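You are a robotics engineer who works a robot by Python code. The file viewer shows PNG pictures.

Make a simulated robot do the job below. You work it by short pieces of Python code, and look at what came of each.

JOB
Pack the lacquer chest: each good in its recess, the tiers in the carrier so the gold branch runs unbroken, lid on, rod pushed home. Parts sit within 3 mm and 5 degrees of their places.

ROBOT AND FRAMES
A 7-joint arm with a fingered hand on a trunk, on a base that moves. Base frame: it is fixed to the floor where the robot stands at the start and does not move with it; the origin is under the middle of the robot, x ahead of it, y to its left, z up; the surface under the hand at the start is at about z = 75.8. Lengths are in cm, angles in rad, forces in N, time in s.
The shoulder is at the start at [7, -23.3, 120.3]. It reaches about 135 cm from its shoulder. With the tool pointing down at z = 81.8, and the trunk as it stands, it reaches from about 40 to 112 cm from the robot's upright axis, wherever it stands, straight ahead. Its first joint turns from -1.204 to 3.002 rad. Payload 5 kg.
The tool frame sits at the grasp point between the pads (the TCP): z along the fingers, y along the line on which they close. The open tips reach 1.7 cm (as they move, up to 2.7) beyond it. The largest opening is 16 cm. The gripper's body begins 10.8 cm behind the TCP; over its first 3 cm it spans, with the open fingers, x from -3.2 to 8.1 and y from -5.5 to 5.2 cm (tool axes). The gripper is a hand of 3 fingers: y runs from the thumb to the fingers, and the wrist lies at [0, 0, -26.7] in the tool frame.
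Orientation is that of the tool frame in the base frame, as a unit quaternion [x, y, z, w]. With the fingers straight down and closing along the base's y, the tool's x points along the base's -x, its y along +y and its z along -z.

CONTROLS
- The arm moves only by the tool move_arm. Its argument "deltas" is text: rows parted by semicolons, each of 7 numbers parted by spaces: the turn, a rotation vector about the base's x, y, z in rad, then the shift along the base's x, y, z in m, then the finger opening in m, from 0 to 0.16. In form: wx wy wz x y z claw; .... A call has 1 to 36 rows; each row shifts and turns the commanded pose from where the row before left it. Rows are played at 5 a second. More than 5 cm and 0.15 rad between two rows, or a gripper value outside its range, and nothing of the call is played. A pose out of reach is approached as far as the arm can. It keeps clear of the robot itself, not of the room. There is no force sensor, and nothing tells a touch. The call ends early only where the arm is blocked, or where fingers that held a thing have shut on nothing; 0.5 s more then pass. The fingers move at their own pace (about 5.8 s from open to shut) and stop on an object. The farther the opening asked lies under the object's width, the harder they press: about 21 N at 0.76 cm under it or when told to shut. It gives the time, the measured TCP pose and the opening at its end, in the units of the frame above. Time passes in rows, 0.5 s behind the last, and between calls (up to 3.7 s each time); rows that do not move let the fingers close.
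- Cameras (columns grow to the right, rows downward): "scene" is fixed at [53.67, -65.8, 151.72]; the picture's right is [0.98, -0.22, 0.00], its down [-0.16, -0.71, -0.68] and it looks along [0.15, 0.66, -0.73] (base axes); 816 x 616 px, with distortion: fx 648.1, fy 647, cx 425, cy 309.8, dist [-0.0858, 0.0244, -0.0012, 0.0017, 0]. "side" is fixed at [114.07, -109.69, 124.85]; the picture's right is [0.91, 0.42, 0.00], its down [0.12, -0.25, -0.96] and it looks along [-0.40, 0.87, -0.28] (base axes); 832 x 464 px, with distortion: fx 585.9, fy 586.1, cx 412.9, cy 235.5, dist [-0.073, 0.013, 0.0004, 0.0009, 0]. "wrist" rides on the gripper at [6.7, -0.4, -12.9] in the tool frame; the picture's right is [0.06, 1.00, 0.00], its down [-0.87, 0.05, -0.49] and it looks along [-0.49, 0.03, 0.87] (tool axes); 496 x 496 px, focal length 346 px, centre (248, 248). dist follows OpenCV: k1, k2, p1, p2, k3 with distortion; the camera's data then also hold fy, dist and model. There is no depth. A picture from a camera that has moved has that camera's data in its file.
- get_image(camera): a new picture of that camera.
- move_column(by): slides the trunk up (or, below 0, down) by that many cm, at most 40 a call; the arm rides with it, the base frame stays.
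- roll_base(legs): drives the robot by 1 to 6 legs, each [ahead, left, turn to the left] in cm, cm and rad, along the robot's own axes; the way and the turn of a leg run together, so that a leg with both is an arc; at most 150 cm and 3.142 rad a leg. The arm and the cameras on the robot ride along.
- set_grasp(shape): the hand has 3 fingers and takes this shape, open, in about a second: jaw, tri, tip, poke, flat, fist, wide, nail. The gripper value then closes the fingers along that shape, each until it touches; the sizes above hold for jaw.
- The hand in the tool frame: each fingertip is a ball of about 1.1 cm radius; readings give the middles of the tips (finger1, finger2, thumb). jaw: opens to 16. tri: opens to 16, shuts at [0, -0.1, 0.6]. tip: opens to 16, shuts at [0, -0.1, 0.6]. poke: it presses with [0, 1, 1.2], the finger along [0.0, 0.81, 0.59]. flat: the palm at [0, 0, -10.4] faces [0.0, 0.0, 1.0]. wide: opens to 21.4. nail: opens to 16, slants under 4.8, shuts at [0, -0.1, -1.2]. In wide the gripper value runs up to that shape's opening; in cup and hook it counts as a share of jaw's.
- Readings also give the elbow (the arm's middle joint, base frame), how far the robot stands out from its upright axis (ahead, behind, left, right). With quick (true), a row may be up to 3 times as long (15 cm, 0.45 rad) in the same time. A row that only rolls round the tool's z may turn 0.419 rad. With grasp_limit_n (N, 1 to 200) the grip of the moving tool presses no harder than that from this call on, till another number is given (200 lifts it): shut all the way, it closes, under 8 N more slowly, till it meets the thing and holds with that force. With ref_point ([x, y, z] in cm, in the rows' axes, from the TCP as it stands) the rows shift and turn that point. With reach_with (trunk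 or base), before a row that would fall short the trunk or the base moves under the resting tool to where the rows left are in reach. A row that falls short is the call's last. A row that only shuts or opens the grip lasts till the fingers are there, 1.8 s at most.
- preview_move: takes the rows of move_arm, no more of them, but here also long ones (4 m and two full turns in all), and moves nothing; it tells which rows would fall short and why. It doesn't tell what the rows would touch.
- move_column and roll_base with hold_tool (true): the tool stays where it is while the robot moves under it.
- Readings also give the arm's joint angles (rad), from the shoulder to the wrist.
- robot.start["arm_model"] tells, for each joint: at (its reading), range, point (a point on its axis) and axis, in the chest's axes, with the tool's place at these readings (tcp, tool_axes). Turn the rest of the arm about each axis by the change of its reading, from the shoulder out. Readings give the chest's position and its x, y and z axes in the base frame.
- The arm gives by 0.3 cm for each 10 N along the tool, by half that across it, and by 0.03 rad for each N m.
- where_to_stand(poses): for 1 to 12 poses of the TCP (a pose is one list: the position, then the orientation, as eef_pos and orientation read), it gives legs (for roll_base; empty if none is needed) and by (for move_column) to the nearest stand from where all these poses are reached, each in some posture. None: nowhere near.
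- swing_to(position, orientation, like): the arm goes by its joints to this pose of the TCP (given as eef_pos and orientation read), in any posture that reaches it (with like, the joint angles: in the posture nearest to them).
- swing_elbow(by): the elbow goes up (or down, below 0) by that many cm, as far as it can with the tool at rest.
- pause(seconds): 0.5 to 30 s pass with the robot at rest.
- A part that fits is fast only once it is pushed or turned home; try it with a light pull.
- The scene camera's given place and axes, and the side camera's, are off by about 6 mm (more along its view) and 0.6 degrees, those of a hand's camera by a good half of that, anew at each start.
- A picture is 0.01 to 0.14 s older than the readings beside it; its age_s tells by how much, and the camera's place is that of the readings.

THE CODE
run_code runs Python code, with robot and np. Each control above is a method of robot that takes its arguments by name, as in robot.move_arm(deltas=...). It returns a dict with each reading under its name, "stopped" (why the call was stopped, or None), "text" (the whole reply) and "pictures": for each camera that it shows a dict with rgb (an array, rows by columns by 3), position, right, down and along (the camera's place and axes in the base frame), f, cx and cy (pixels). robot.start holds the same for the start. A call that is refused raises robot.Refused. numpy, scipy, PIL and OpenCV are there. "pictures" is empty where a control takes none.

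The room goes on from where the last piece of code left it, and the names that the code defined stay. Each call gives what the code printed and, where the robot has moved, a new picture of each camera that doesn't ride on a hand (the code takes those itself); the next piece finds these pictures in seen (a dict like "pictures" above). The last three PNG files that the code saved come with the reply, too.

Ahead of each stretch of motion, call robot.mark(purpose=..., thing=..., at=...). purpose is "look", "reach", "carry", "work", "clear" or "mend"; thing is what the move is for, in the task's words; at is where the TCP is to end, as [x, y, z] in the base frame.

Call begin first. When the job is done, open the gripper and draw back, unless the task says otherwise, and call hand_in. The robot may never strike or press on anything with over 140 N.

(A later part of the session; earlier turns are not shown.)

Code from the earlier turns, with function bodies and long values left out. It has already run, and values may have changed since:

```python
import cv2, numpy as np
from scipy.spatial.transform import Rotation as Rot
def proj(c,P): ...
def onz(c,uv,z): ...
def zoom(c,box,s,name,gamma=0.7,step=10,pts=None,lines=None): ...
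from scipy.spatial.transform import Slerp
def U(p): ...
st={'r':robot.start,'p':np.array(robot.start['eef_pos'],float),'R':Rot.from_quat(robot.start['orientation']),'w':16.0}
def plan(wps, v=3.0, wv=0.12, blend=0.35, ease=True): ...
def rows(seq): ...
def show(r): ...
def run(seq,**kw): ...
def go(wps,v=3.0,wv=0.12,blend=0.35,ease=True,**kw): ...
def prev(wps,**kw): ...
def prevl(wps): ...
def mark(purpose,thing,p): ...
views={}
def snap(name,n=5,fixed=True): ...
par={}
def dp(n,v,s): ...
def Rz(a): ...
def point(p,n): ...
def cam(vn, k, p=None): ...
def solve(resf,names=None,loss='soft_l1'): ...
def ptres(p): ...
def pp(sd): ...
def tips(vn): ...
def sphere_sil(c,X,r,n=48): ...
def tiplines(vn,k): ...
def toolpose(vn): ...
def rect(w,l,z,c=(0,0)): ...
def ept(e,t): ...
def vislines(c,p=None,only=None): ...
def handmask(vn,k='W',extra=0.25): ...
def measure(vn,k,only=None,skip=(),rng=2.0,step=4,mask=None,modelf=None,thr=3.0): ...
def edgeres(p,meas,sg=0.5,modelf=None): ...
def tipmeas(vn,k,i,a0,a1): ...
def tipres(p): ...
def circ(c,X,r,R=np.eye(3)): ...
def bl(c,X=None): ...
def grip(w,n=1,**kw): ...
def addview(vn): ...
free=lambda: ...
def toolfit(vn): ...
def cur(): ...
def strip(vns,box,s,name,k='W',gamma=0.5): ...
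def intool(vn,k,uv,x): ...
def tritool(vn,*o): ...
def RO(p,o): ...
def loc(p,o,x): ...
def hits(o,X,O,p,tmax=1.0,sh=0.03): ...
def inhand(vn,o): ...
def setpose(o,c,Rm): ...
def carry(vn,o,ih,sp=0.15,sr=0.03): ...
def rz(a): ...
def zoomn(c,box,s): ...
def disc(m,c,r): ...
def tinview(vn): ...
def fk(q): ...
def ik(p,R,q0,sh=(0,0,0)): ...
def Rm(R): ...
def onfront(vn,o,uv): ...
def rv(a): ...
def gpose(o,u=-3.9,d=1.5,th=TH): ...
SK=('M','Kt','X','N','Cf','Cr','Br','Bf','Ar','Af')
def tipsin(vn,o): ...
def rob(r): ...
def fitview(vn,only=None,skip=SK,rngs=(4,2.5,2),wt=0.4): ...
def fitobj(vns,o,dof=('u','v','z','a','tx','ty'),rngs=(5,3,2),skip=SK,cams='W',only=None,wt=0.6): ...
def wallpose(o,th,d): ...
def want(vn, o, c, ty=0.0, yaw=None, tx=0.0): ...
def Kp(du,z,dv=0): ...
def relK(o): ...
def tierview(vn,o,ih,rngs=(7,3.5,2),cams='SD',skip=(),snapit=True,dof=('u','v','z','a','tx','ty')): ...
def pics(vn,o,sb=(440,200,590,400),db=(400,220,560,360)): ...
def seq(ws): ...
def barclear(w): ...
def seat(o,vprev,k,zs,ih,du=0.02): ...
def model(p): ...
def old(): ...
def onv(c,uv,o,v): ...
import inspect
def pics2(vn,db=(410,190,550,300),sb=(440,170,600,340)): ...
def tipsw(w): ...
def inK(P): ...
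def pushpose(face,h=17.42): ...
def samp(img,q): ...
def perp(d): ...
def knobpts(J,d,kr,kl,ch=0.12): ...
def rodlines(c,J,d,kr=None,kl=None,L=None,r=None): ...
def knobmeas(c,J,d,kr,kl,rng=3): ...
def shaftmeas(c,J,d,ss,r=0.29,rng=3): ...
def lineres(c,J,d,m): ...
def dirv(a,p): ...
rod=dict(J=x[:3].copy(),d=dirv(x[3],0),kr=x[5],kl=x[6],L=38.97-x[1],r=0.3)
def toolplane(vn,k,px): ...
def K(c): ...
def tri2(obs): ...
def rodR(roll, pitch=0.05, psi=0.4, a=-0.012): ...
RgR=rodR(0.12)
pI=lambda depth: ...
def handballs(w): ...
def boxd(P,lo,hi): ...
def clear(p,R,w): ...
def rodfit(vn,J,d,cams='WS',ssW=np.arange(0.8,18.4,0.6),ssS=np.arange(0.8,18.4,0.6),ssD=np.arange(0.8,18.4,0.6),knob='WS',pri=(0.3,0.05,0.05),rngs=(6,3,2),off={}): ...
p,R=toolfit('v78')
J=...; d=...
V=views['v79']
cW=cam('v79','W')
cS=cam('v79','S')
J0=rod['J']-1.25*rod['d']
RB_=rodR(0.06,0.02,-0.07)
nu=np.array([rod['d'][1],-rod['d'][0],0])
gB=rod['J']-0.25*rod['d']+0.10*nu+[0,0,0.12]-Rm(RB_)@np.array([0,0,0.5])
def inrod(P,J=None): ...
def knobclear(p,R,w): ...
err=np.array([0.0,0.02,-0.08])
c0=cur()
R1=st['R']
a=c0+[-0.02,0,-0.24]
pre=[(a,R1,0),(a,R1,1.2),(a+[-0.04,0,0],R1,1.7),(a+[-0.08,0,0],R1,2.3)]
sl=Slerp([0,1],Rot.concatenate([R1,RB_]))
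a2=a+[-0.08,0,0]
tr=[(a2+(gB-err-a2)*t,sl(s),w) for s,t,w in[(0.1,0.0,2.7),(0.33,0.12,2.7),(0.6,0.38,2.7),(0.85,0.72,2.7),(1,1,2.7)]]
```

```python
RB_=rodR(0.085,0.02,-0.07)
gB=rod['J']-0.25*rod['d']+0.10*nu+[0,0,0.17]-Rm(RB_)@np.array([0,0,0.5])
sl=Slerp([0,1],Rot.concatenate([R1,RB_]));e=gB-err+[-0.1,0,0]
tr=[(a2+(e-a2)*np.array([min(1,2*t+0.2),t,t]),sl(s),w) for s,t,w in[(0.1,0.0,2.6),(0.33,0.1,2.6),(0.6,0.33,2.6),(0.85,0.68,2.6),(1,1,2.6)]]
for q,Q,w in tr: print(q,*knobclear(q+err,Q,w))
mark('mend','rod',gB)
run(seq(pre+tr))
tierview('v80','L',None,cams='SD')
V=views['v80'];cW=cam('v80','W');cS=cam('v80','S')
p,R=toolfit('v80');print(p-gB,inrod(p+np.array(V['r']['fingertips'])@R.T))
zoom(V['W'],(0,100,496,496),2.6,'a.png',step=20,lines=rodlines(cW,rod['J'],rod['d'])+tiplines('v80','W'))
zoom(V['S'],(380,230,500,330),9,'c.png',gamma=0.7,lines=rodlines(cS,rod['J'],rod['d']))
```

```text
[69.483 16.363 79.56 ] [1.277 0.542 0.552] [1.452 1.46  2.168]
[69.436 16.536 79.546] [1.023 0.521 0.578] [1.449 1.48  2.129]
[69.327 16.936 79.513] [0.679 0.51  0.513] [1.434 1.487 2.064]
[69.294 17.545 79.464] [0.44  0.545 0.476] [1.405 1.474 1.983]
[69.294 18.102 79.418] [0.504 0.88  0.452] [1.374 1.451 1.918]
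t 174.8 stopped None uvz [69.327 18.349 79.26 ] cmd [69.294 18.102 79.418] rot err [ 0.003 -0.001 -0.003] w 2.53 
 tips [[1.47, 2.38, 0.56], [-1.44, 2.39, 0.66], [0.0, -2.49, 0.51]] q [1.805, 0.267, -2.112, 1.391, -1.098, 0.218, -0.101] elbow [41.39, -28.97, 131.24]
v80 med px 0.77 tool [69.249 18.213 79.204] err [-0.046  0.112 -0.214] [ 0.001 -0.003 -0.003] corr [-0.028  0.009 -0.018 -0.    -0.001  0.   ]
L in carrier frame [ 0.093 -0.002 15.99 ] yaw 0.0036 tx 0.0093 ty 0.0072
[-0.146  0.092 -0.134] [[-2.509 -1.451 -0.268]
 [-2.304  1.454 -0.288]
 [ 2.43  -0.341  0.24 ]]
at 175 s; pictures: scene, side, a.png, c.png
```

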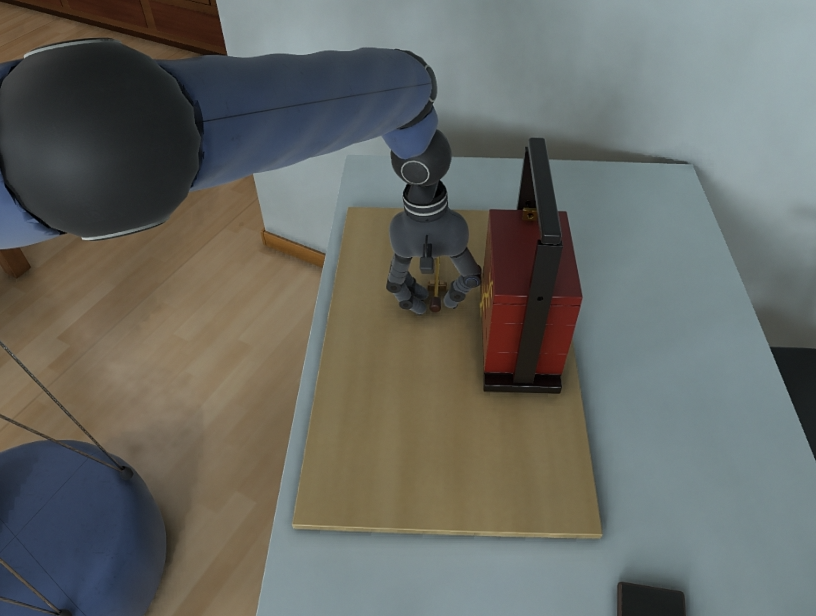

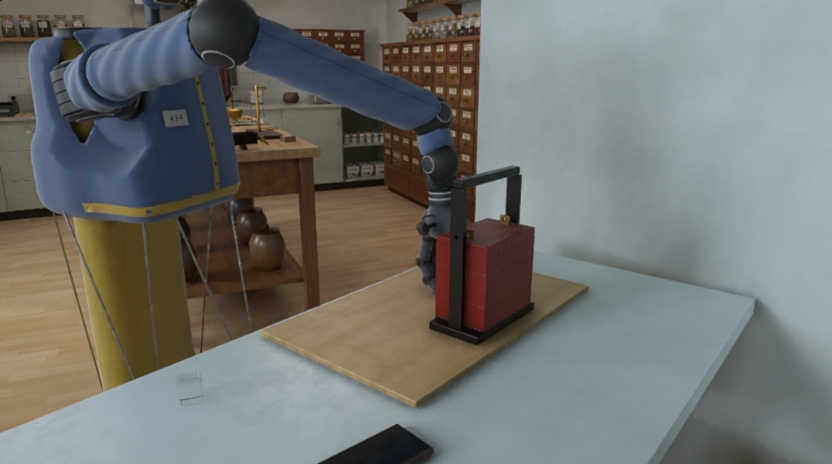

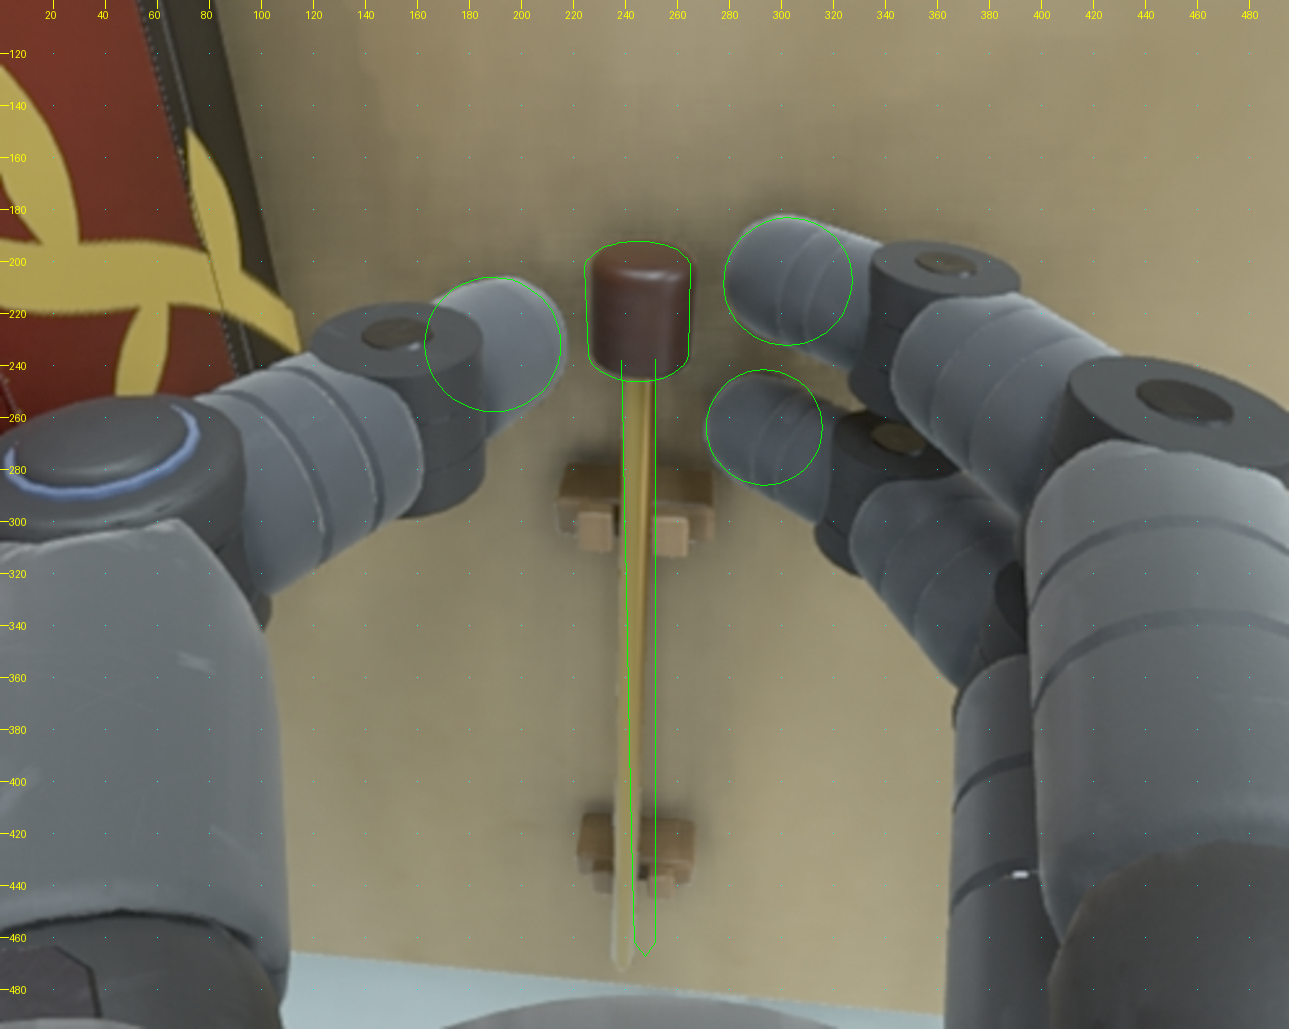

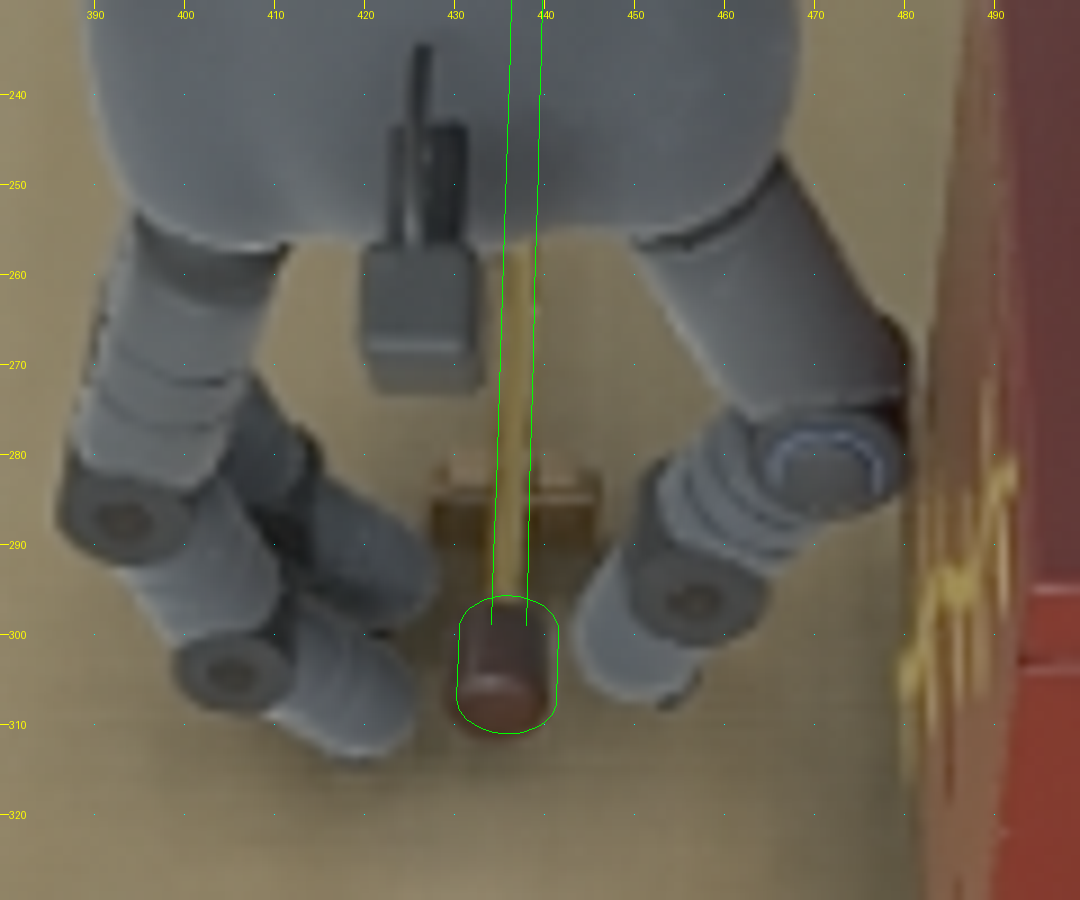

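```python
a=cur()+[0.0,-0.1,0.0]
mark('reach','rod',a)
run(seq([(a,RB_,2.1),(a,RB_,1.7),(a,RB_,1.3),(a,RB_,0.9),(a,RB_,0),(a,RB_,0)]),grasp_limit_n=16)
tierview('v81','L',None,cams='SD')
V=views['v81'];cW=cam('v81','W');cS=cam('v81','S')
J,d=rodfit('v81',rod['J']+[-0.1,-0.03,-0.15],dirv(-0.05,0.05),cams='W',ssW=np.r_[0.8,1.4,2,2.6,np.arange(5.8,17,0.6)],pri=(0.1,0.05,0.001),knob='W',rngs=(6,3,2))
p,R=toolfit('v81');print(p-gB,inrod(p+np.array(V['r']['fingertips'])@R.T,J))
zoom(V['W'],(120,160,380,496),3.5,'a.png',step=20,lines=rodlines(cW,J,d)+tiplines('v81','W'))
zoom(V['S'],(380,230,500,330),9,'c.png',gamma=0.7,lines=rodlines(cS,J,d))
```

```text
t 176.5 stopped None uvz [69.434 18.128 79.28 ] cmd [69.294 18.002 79.418] rot err [ 0.003 -0.004 -0.002] w 1.46 
 tips [[1.5, 1.78, 0.54], [-1.46, 1.32, 0.46], [0.06, -1.55, 0.41]] q [1.806, 0.269, -2.112, 1.393, -1.098, 0.218, -0.103] elbow [41.6, -29.09, 131.47]
v81 med px 0.21 tool [69.193 18.06  79.391] err [-0.101  0.058 -0.027] [ 0.004 -0.002 -0.002] corr [-0.073  0.019 -0.059  0.    -0.001 -0.001]
L in carrier frame [ 0.096  0.001 15.983] yaw 0.0040 tx 0.0099 ty 0.0056
v81 rod J [69.15  18.335 78.574] yaw -0.0350 pitch 0.0500 med 0.14 {'W': 21} {'W': 22}
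[-0.201 -0.062  0.053] [[-1.781 -1.628  0.083]
 [-1.122  1.288  0.291]
 [ 1.618 -0.438  0.54 ]]
at 176 s; pictures: scene, side, a.png, c.png
```

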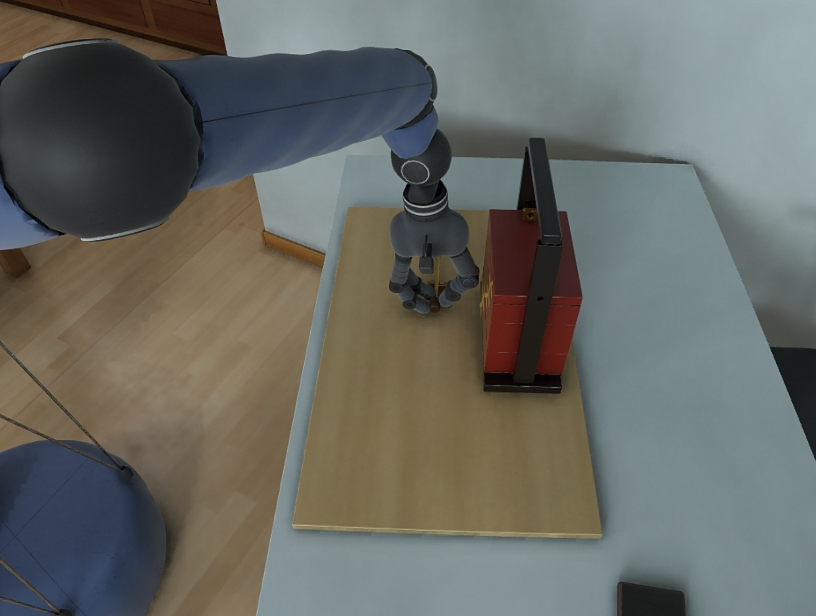

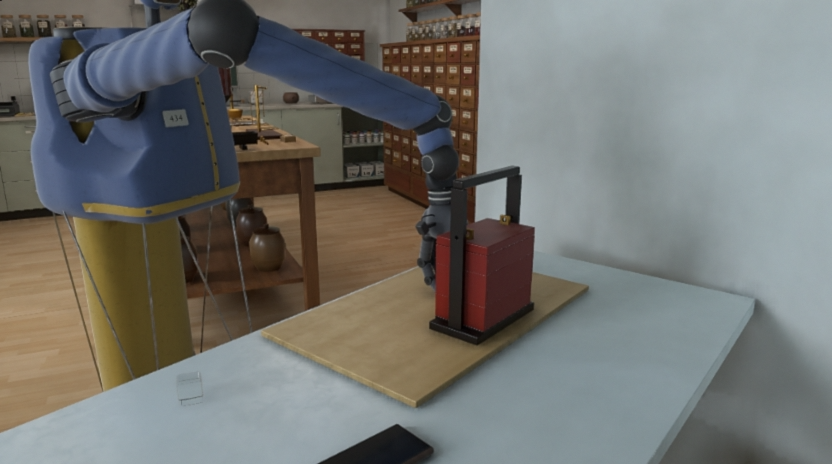

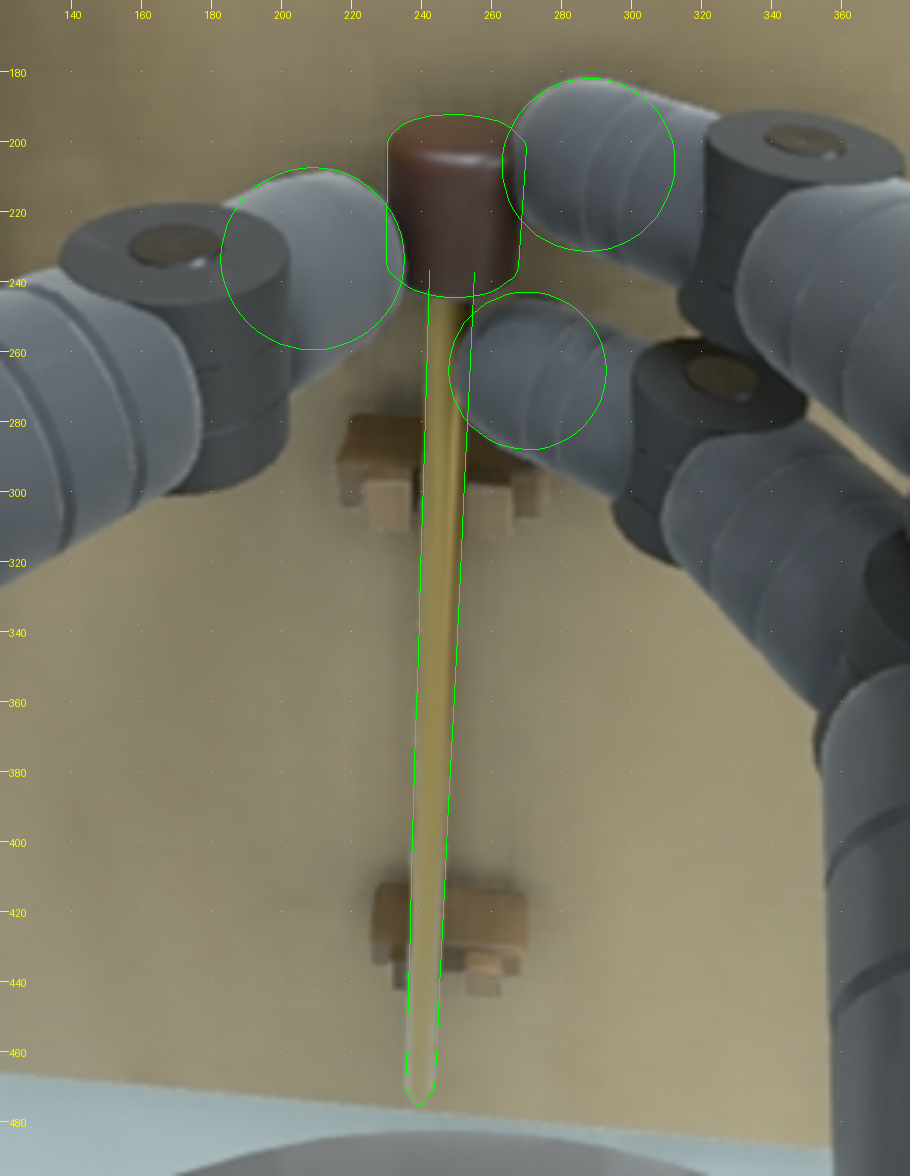

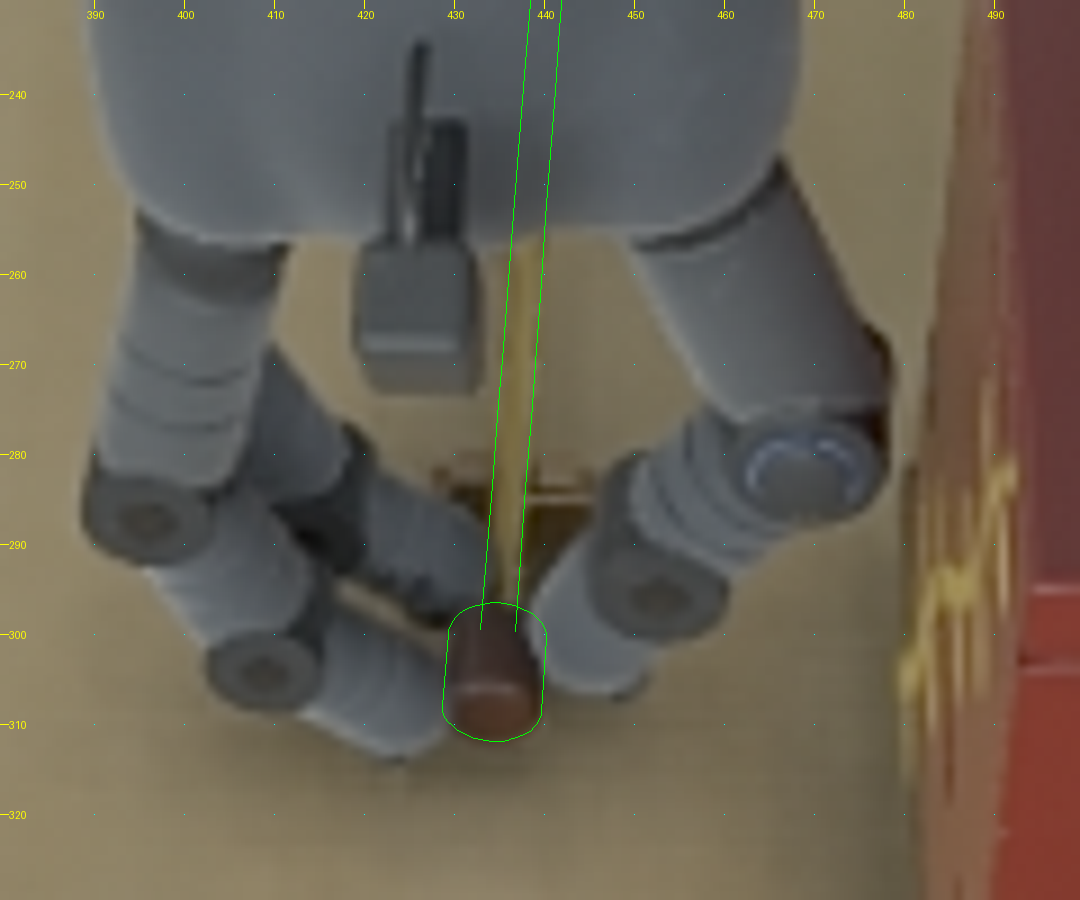

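```python
p,R=toolfit('v81');ihR=((J-p)@R,d@R);print(ihR)
c0=cur();a=c0+[-0.1,0,1.6]
mark('carry','rod',a)
run(seq([(c0+[0.03,0,0.15],RB_,0),(c0+[0.04,0,0.5],RB_,0),(c0+[0.02,0,1.05],RB_,0),(a,RB_,0)]))
tierview('v82','L',None,cams='SD')
V=views['v82'];cW=cam('v82','W');cS=cam('v82','S')
p,R=toolfit('v82');J,d=p+R@ihR[0],R@ihR[1]
zoom(V['W'],(120,160,380,496),3.5,'a.png',step=20,lines=rodlines(cW,J,d))
zoom(V['S'],(380,220,500,330),9,'c.png',gamma=0.7,lines=rodlines(cS,J,d))
```

```text
(array([-0.246,  0.136,  0.817]), array([-0.999,  0.034, -0.023]))
t 177.7 stopped None uvz [69.218 18.249 81.07 ] cmd [69.194 18.002 81.018] rot err [ 0.003 -0.004 -0.001] w 0.7 
 tips [[1.41, 0.67, 0.24], [-1.56, 0.73, 0.31], [-0.03, -0.59, -0.01]] q [1.826, 0.276, -2.103, 1.403, -1.114, 0.229, -0.101] elbow [41.02, -29.42, 132.23]
v82 med px 0.76 tool [69.079 17.84  81.064] err [-0.115 -0.162  0.046] [ 0.004 -0.003 -0.003] corr [-0.056  0.016 -0.009  0.    -0.001 -0.001]
L in carrier frame [ 0.088  0.002 15.997] yaw 0.0027 tx 0.0072 ty 0.0100
at 178 s; pictures: scene, side, a.png, c.png
```

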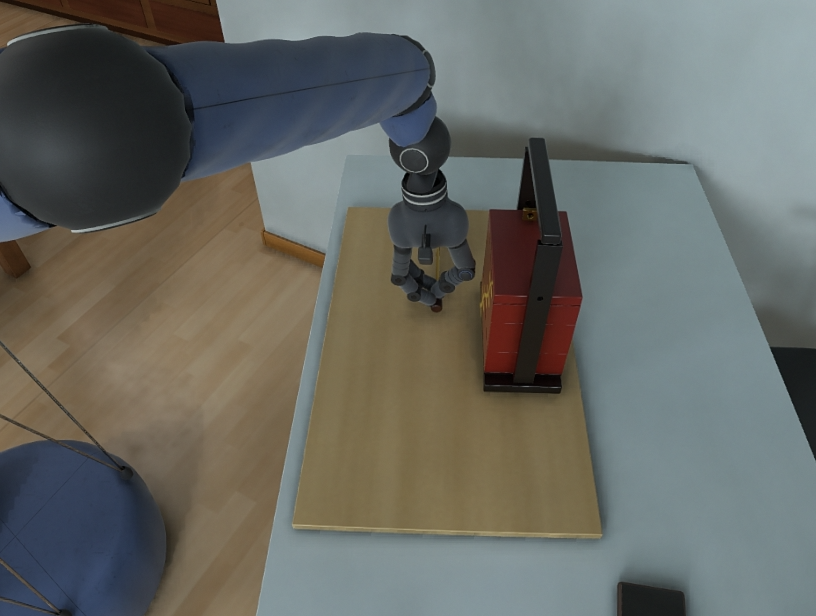

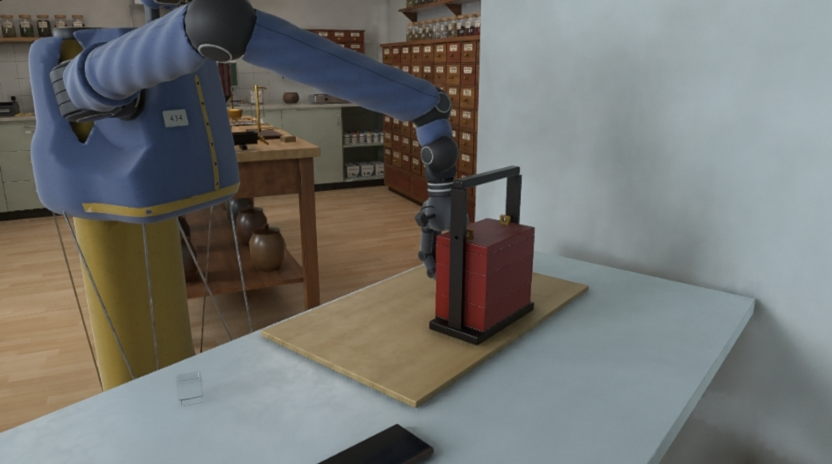

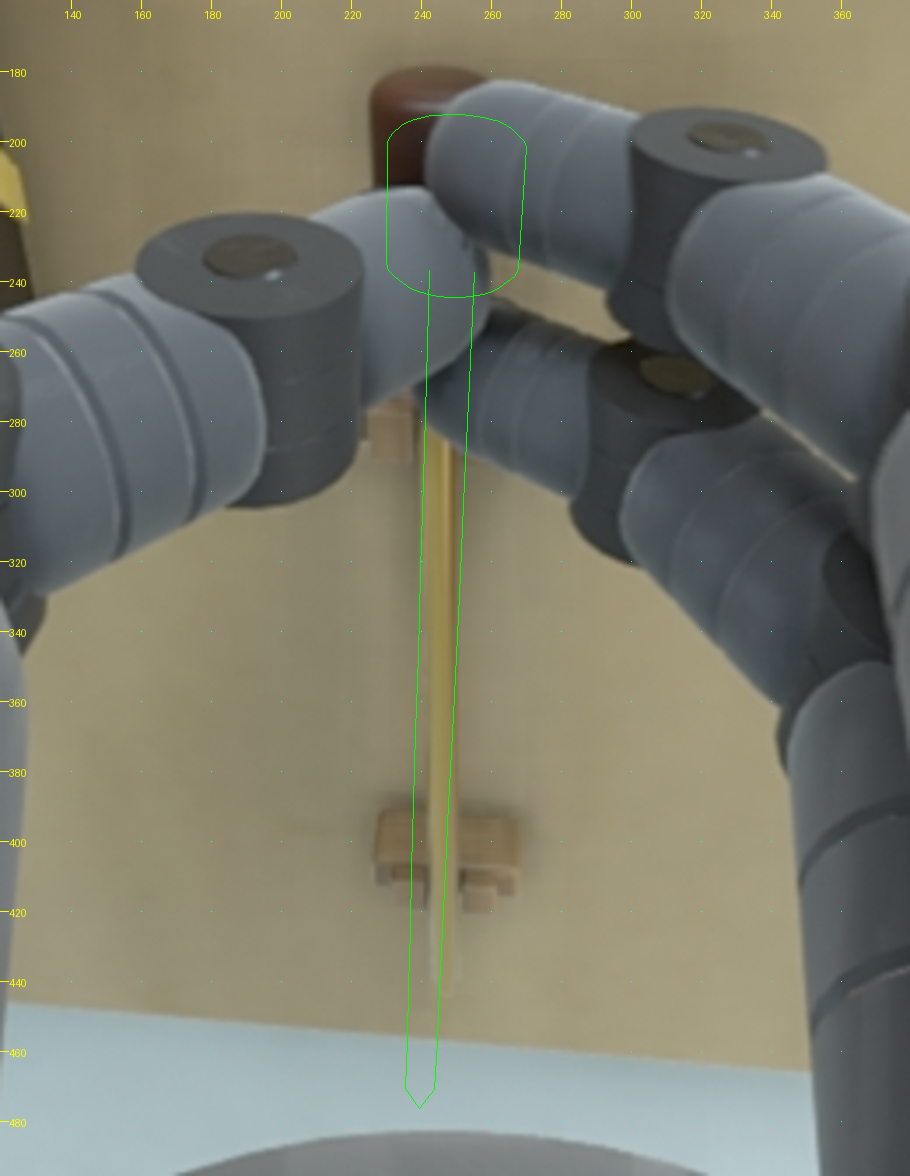

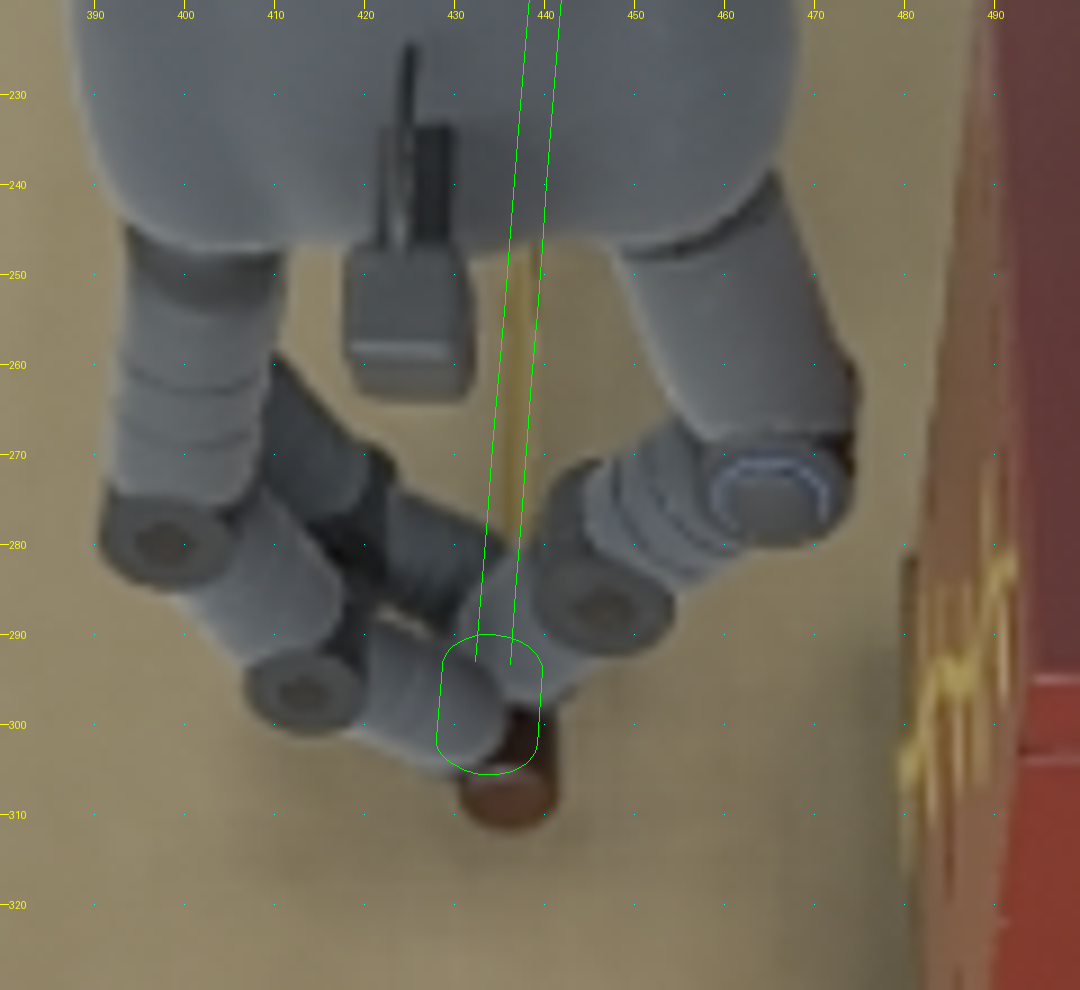

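```python
J,d=rodfit('v82',rod['J']+[0,-0.08,0],rod['d'],cams='W',ssW=np.arange(5.8,14,0.6),pri=(0.1,0.02,0.0005),knob='WS',rngs=(4,3,2))
rod['J']=np.array([J[0],18.30,78.67]);rod['d']=d
RC=rodR(0,0,0,a=np.arctan2(-d[0],d[1]))
gC=rod['J']+7.25*rod['d']+[0,0,0.40]
err=np.array([-0.09,0.03,-0.06]);c0=cur()
wps=[(c0+[0,1.0,0.6],RB_,1.3),(gC+[-0.1,-1.0,2.6]-err,rodR(0.02,0,0),1.9),(gC+[0,0,1.3]-err,RC,1.9),(gC+[0,0,0.05]-err,RC,1.9)]
print(gC,[min(clear(U(q),Q,w).values()) for q,Q,w in plan(wps,v=1.4)])
mark('mend','rod',gC)
go(wps,v=1.4)
snap('v83');addview('v83');fitview('v83',skip=SK)
V=views['v83'];cW=cam('v83','W');cS=cam('v83','S')
p,R=toolfit('v83');print(p-gC,inrod(p+np.array(V['r']['fingertips'])@R.T))
zoom(V['W'],(0,0,496,496),2.4,'a.png',step=20,lines=rodlines(cW,rod['J'],rod['d'])+tiplines('v83','W')+vislines(cW,only='ABCKPLM'))
zoom(V['S'],(380,200,500,320),9,'c.png',gamma=0.7,lines=rodlines(cS,rod['J'],rod['d'])+tiplines('v83','S'))
```

```text
v82 rod J [69.368 17.914 78.988] yaw 0.0007 pitch -0.0000 med 0.10 {'W': 21, 'S': 31} {'W': 13}
[69.451 25.55  79.07 ] [0.5, 0.44, 0.35, 0.23, 0.08, 0.29, 1.18, 2.19, 2.83, 2.91, 2.82]
t 180.7 stopped None uvz [69.555 25.679 79.2  ] cmd [69.541 25.52  79.18 ] rot err [ 0.009 -0.002  0.001] w 1.79 
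 tips [[1.57, 2.01, 0.6], [-1.48, 1.87, 0.56], [0.06, -2.11, 0.47]] q [1.775, 0.108, -2.126, 1.169, -1.138, 0.384, -0.222] elbow [42.65, -20.37, 129.66]
v83 n 51 med px 0.38 tool [69.445 25.539 79.025] err [-0.096  0.019 -0.155] [ 0.009 -0.001  0.002] corr [-0.101 -0.018 -0.054 -0.001 -0.001 -0.001]
[-0.006 -0.011 -0.045] [[-2.015  5.67  -0.259]
 [-1.884  8.72  -0.193]
 [ 2.1    7.188 -0.114]]
at 181 s; pictures: scene, side, a.png, c.png
```

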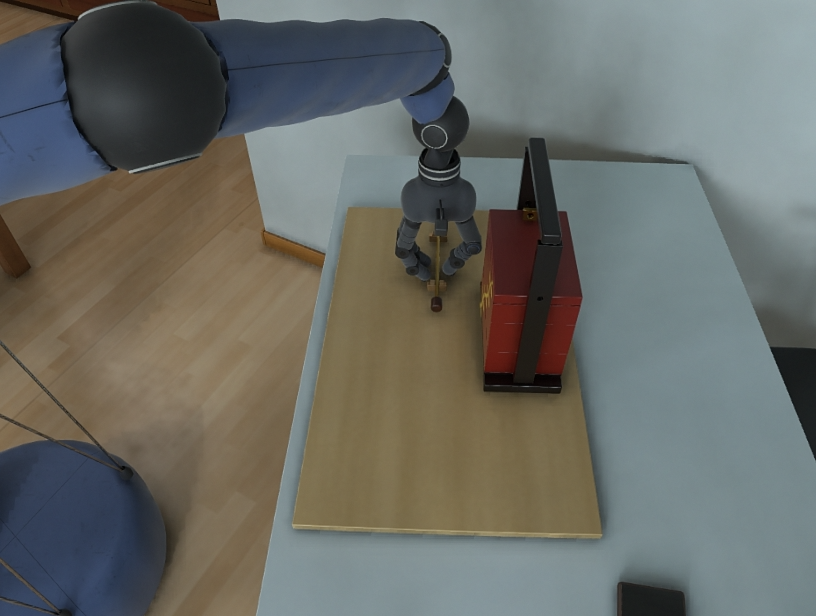

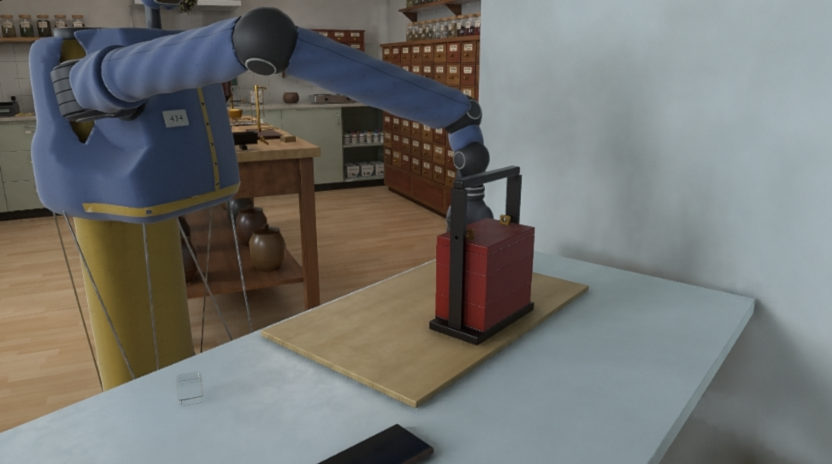

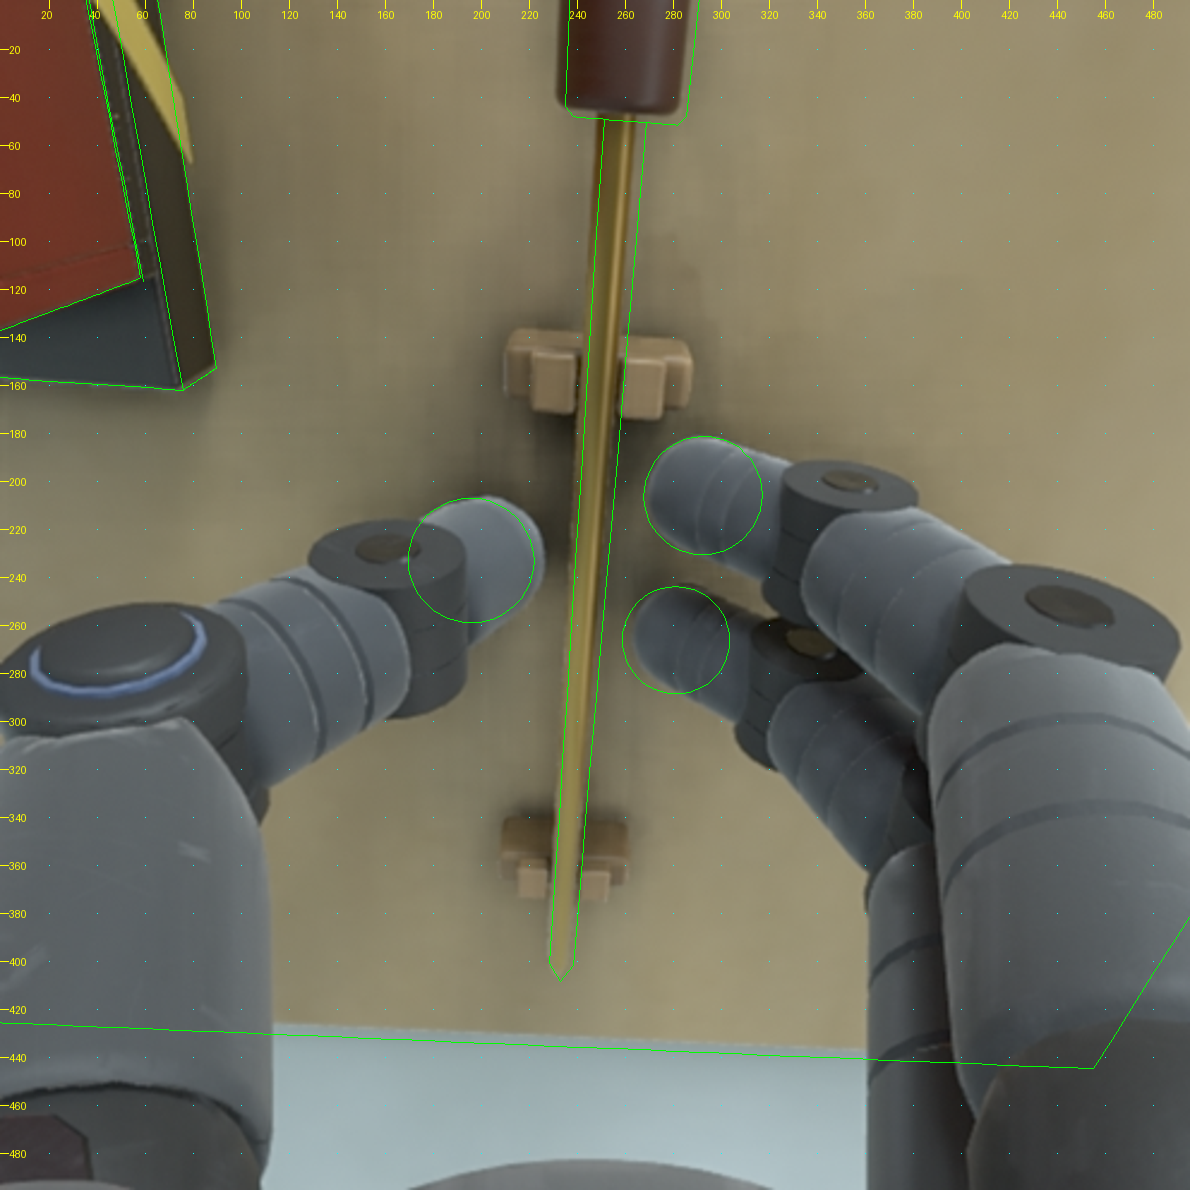

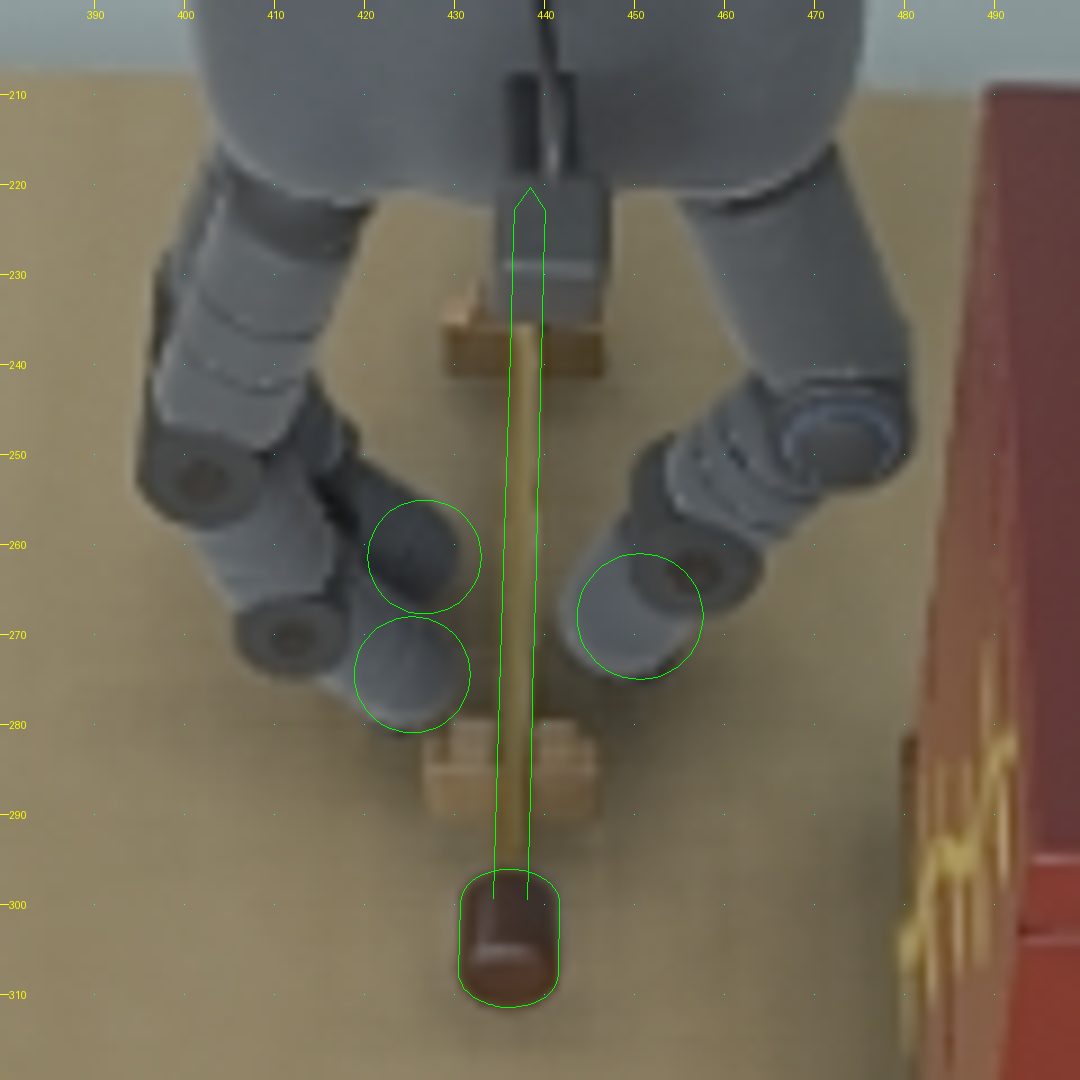

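```python
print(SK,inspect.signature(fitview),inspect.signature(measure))
def viewfit2(vn,J,d,ss,skip=SK,rngs=(6,4,2.5),extra=[]):
    names=[f'{vn}{a}{k}' for a in 'pr' for k in range(3)];M=handmask(vn,'W',0.05)
    for rng in rngs:
        c_=cam(vn,'W');m={(vn,'W'):measure(vn,'W',skip=skip,rng=rng)}
        okp=lambda p:3<p[0]<492 and 3<p[1]<492 and M[int(p[1]),int(p[0])]==0
        Km=[x for x in knobmeas(c_,J,d,rod['kr'],rod['kl'],rng) if okp(x[0])];Sm=[x for x in shaftmeas(c_,J,d,ss,0.3,rng) if okp(x[1])]
        kp=knobpts(J,d,rod['kr'],rod['kl'])
        def res(p):
            c2=cam(vn,'W',p);q=proj(c2,kp)
            return np.r_[rob(edgeres(p,m,0.35*rng)),rob(np.array([np.max((q-a)@n) for a,n in Km]+list(lineres(c2,J,d,Sm)))/(0.35*rng))]*(rng/2)
        solve(res,names,loss='linear')
    p,R=toolfit(vn);print(vn,len(m[(vn,'W')]),len(Km),len(Sm),p,p-U(views[vn]['cmd'][0]),[round(par[n],3) for n in names])
viewfit2('v83',rod['J'],rod['d'],np.r_[np.arange(0.5,3,0.5),np.arange(5,14.5,0.6)],skip=tuple(s for s in SK if s!='M'))
p,R=toolfit('v83');print(inrod(p+np.array(V['r']['fingertips'])@R.T));cW=cam('v83','W')
zoom(V['W'],(0,0,496,496),2.4,'a.png',step=20,lines=rodlines(cW,rod['J'],rod['d'])+vislines(cW,only='ABCKPLM'))
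c81=cam('v81','W');zoom(views['v81']['W'],(100,380,380,496),4,'b.png',step=20,lines=vislines(c81,only='M'))
for vn,px in[('v81',(272,279.5)),('v83',(286,141)),('v75',(243,289)),('v80',(272,279))]: print(vn,onz(cam(vn,'W'),px,par['z0']))
for vn,px in[('v81',(248,413)),('v83',(235,340.5)),('v80',(244,413))]: print(vn,onz(cam(vn,'W'),px,par['z0']))
```

```text
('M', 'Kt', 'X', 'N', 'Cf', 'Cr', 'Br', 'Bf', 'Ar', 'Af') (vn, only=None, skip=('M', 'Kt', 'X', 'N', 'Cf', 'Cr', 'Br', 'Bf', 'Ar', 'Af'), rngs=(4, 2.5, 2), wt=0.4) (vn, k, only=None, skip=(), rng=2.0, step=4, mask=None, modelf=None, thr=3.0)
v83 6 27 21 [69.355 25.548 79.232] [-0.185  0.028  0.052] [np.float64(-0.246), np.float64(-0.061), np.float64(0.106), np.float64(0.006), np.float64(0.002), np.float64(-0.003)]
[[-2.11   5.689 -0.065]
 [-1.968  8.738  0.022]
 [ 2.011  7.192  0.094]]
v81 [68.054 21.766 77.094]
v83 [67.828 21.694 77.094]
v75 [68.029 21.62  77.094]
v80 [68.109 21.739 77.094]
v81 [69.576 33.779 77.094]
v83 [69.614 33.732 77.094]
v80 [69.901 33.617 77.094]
at 181 s; pictures: a.png, b.png
```

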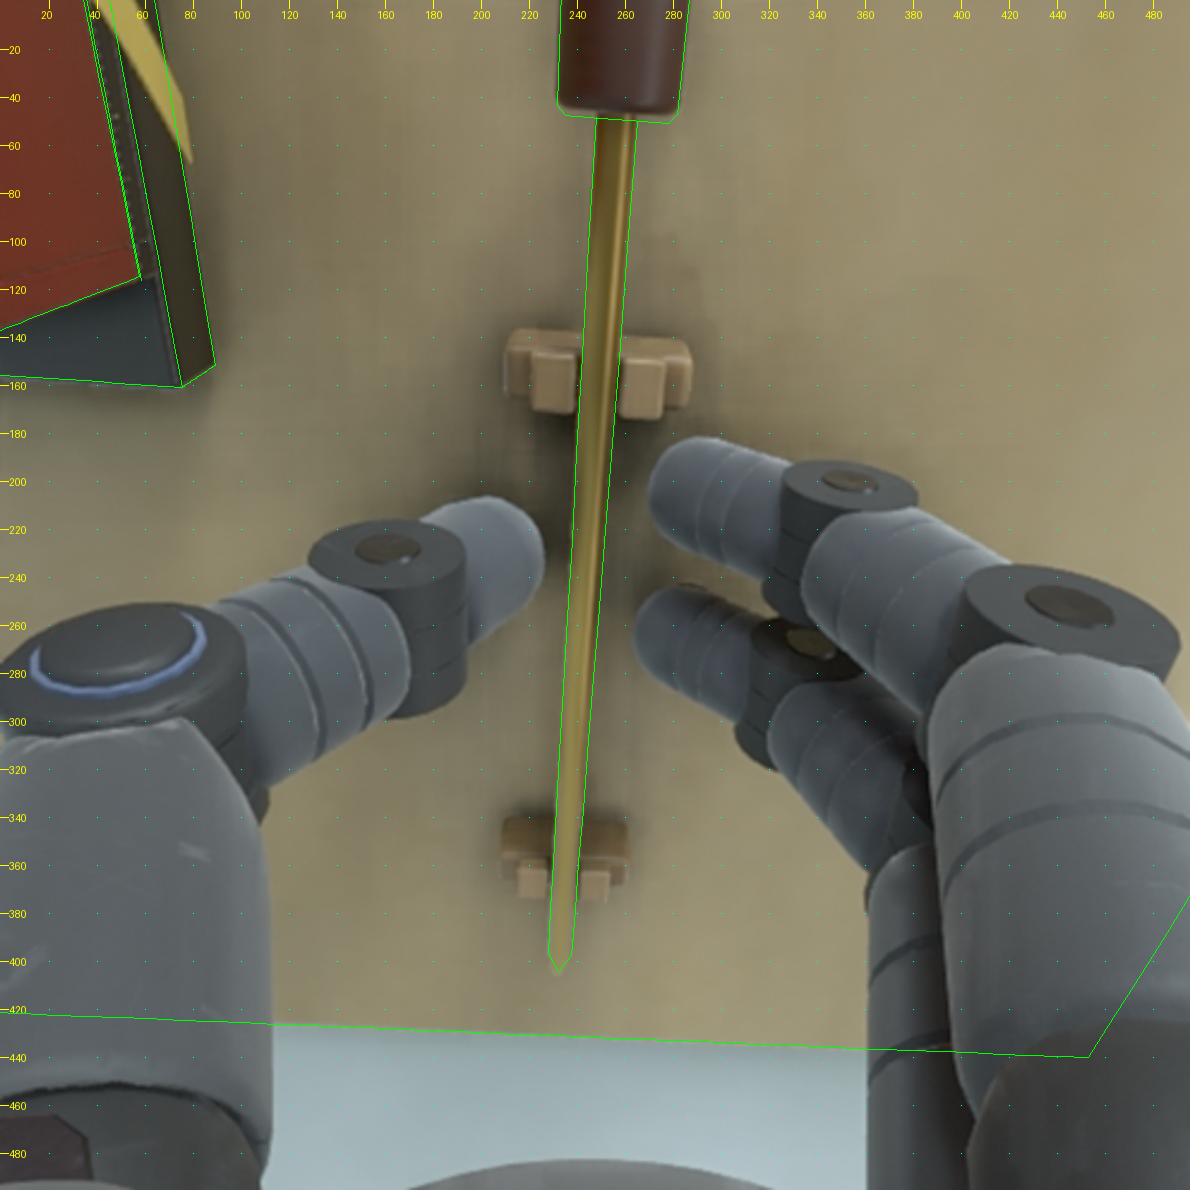

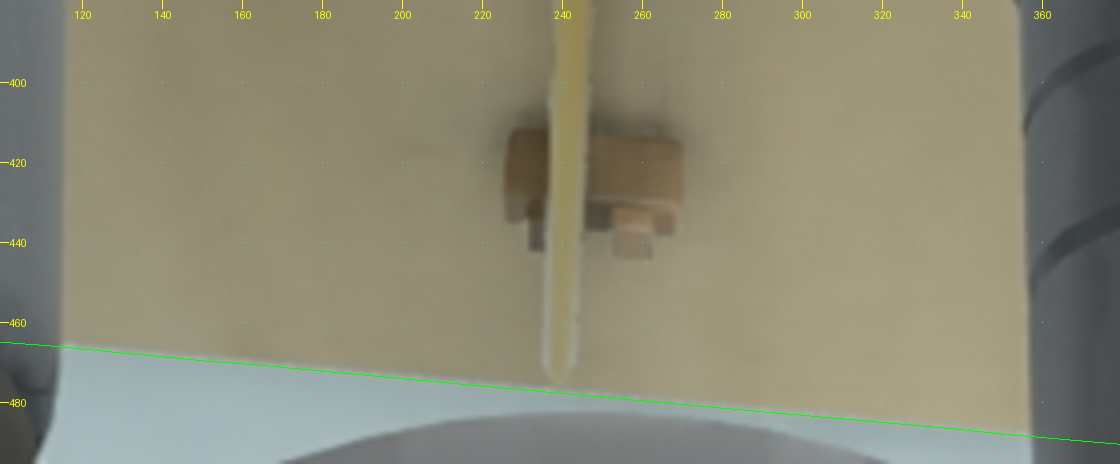

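```python
a=cur()+[0.04,0,-0.2]
mark('reach','rod',a)
run(seq([(a,RC,1.5),(a,RC,1.2),(a,RC,0),(a,RC,0)]),grasp_limit_n=10)
snap('v84');addview('v84')
rod['J'][1]=18.22
SKM=tuple(s for s in SK if s!='M')
viewfit2('v84',rod['J'],rod['d'],np.r_[np.arange(0.5,3,0.5),np.arange(10.5,14.5,0.6)],skip=SKM)
V=views['v84'];cW=cam('v84','W');cS=cam('v84','S')
p,R=toolfit('v84');print(inrod(p+np.array(V['r']['fingertips'])@R.T))
zoom(V['W'],(100,0,400,440),2.6,'a.png',step=20,lines=rodlines(cW,rod['J'],rod['d']))
zoom(V['S'],(380,200,500,320),9,'c.png',gamma=0.7,lines=rodlines(cS,rod['J'],rod['d'])+tiplines('v84','S'))
```

```text
t 182.6 stopped None uvz [69.652 25.703 78.83 ] cmd [69.581 25.52  78.98 ] rot err [ 0.009 -0.002  0.001] w 0.67 
 tips [[1.49, 1.25, 0.48], [-1.52, 1.16, 0.53], [0.01, -1.03, 0.29]] q [1.772, 0.106, -2.128, 1.164, -1.134, 0.384, -0.225] elbow [42.7, -19.77, 129.38]
v84 6 27 12 [69.589 25.568 78.817] [ 0.008  0.048 -0.163] [np.float64(-0.082), np.float64(-0.145), np.float64(-0.06), np.float64(0.009), np.float64(0.001), np.float64(-0.003)]
[[-1.117  5.87  -0.364]
 [-1.027  8.881 -0.355]
 [ 1.163  7.345 -0.142]]
at 183 s; pictures: scene, side, a.png, c.png
```

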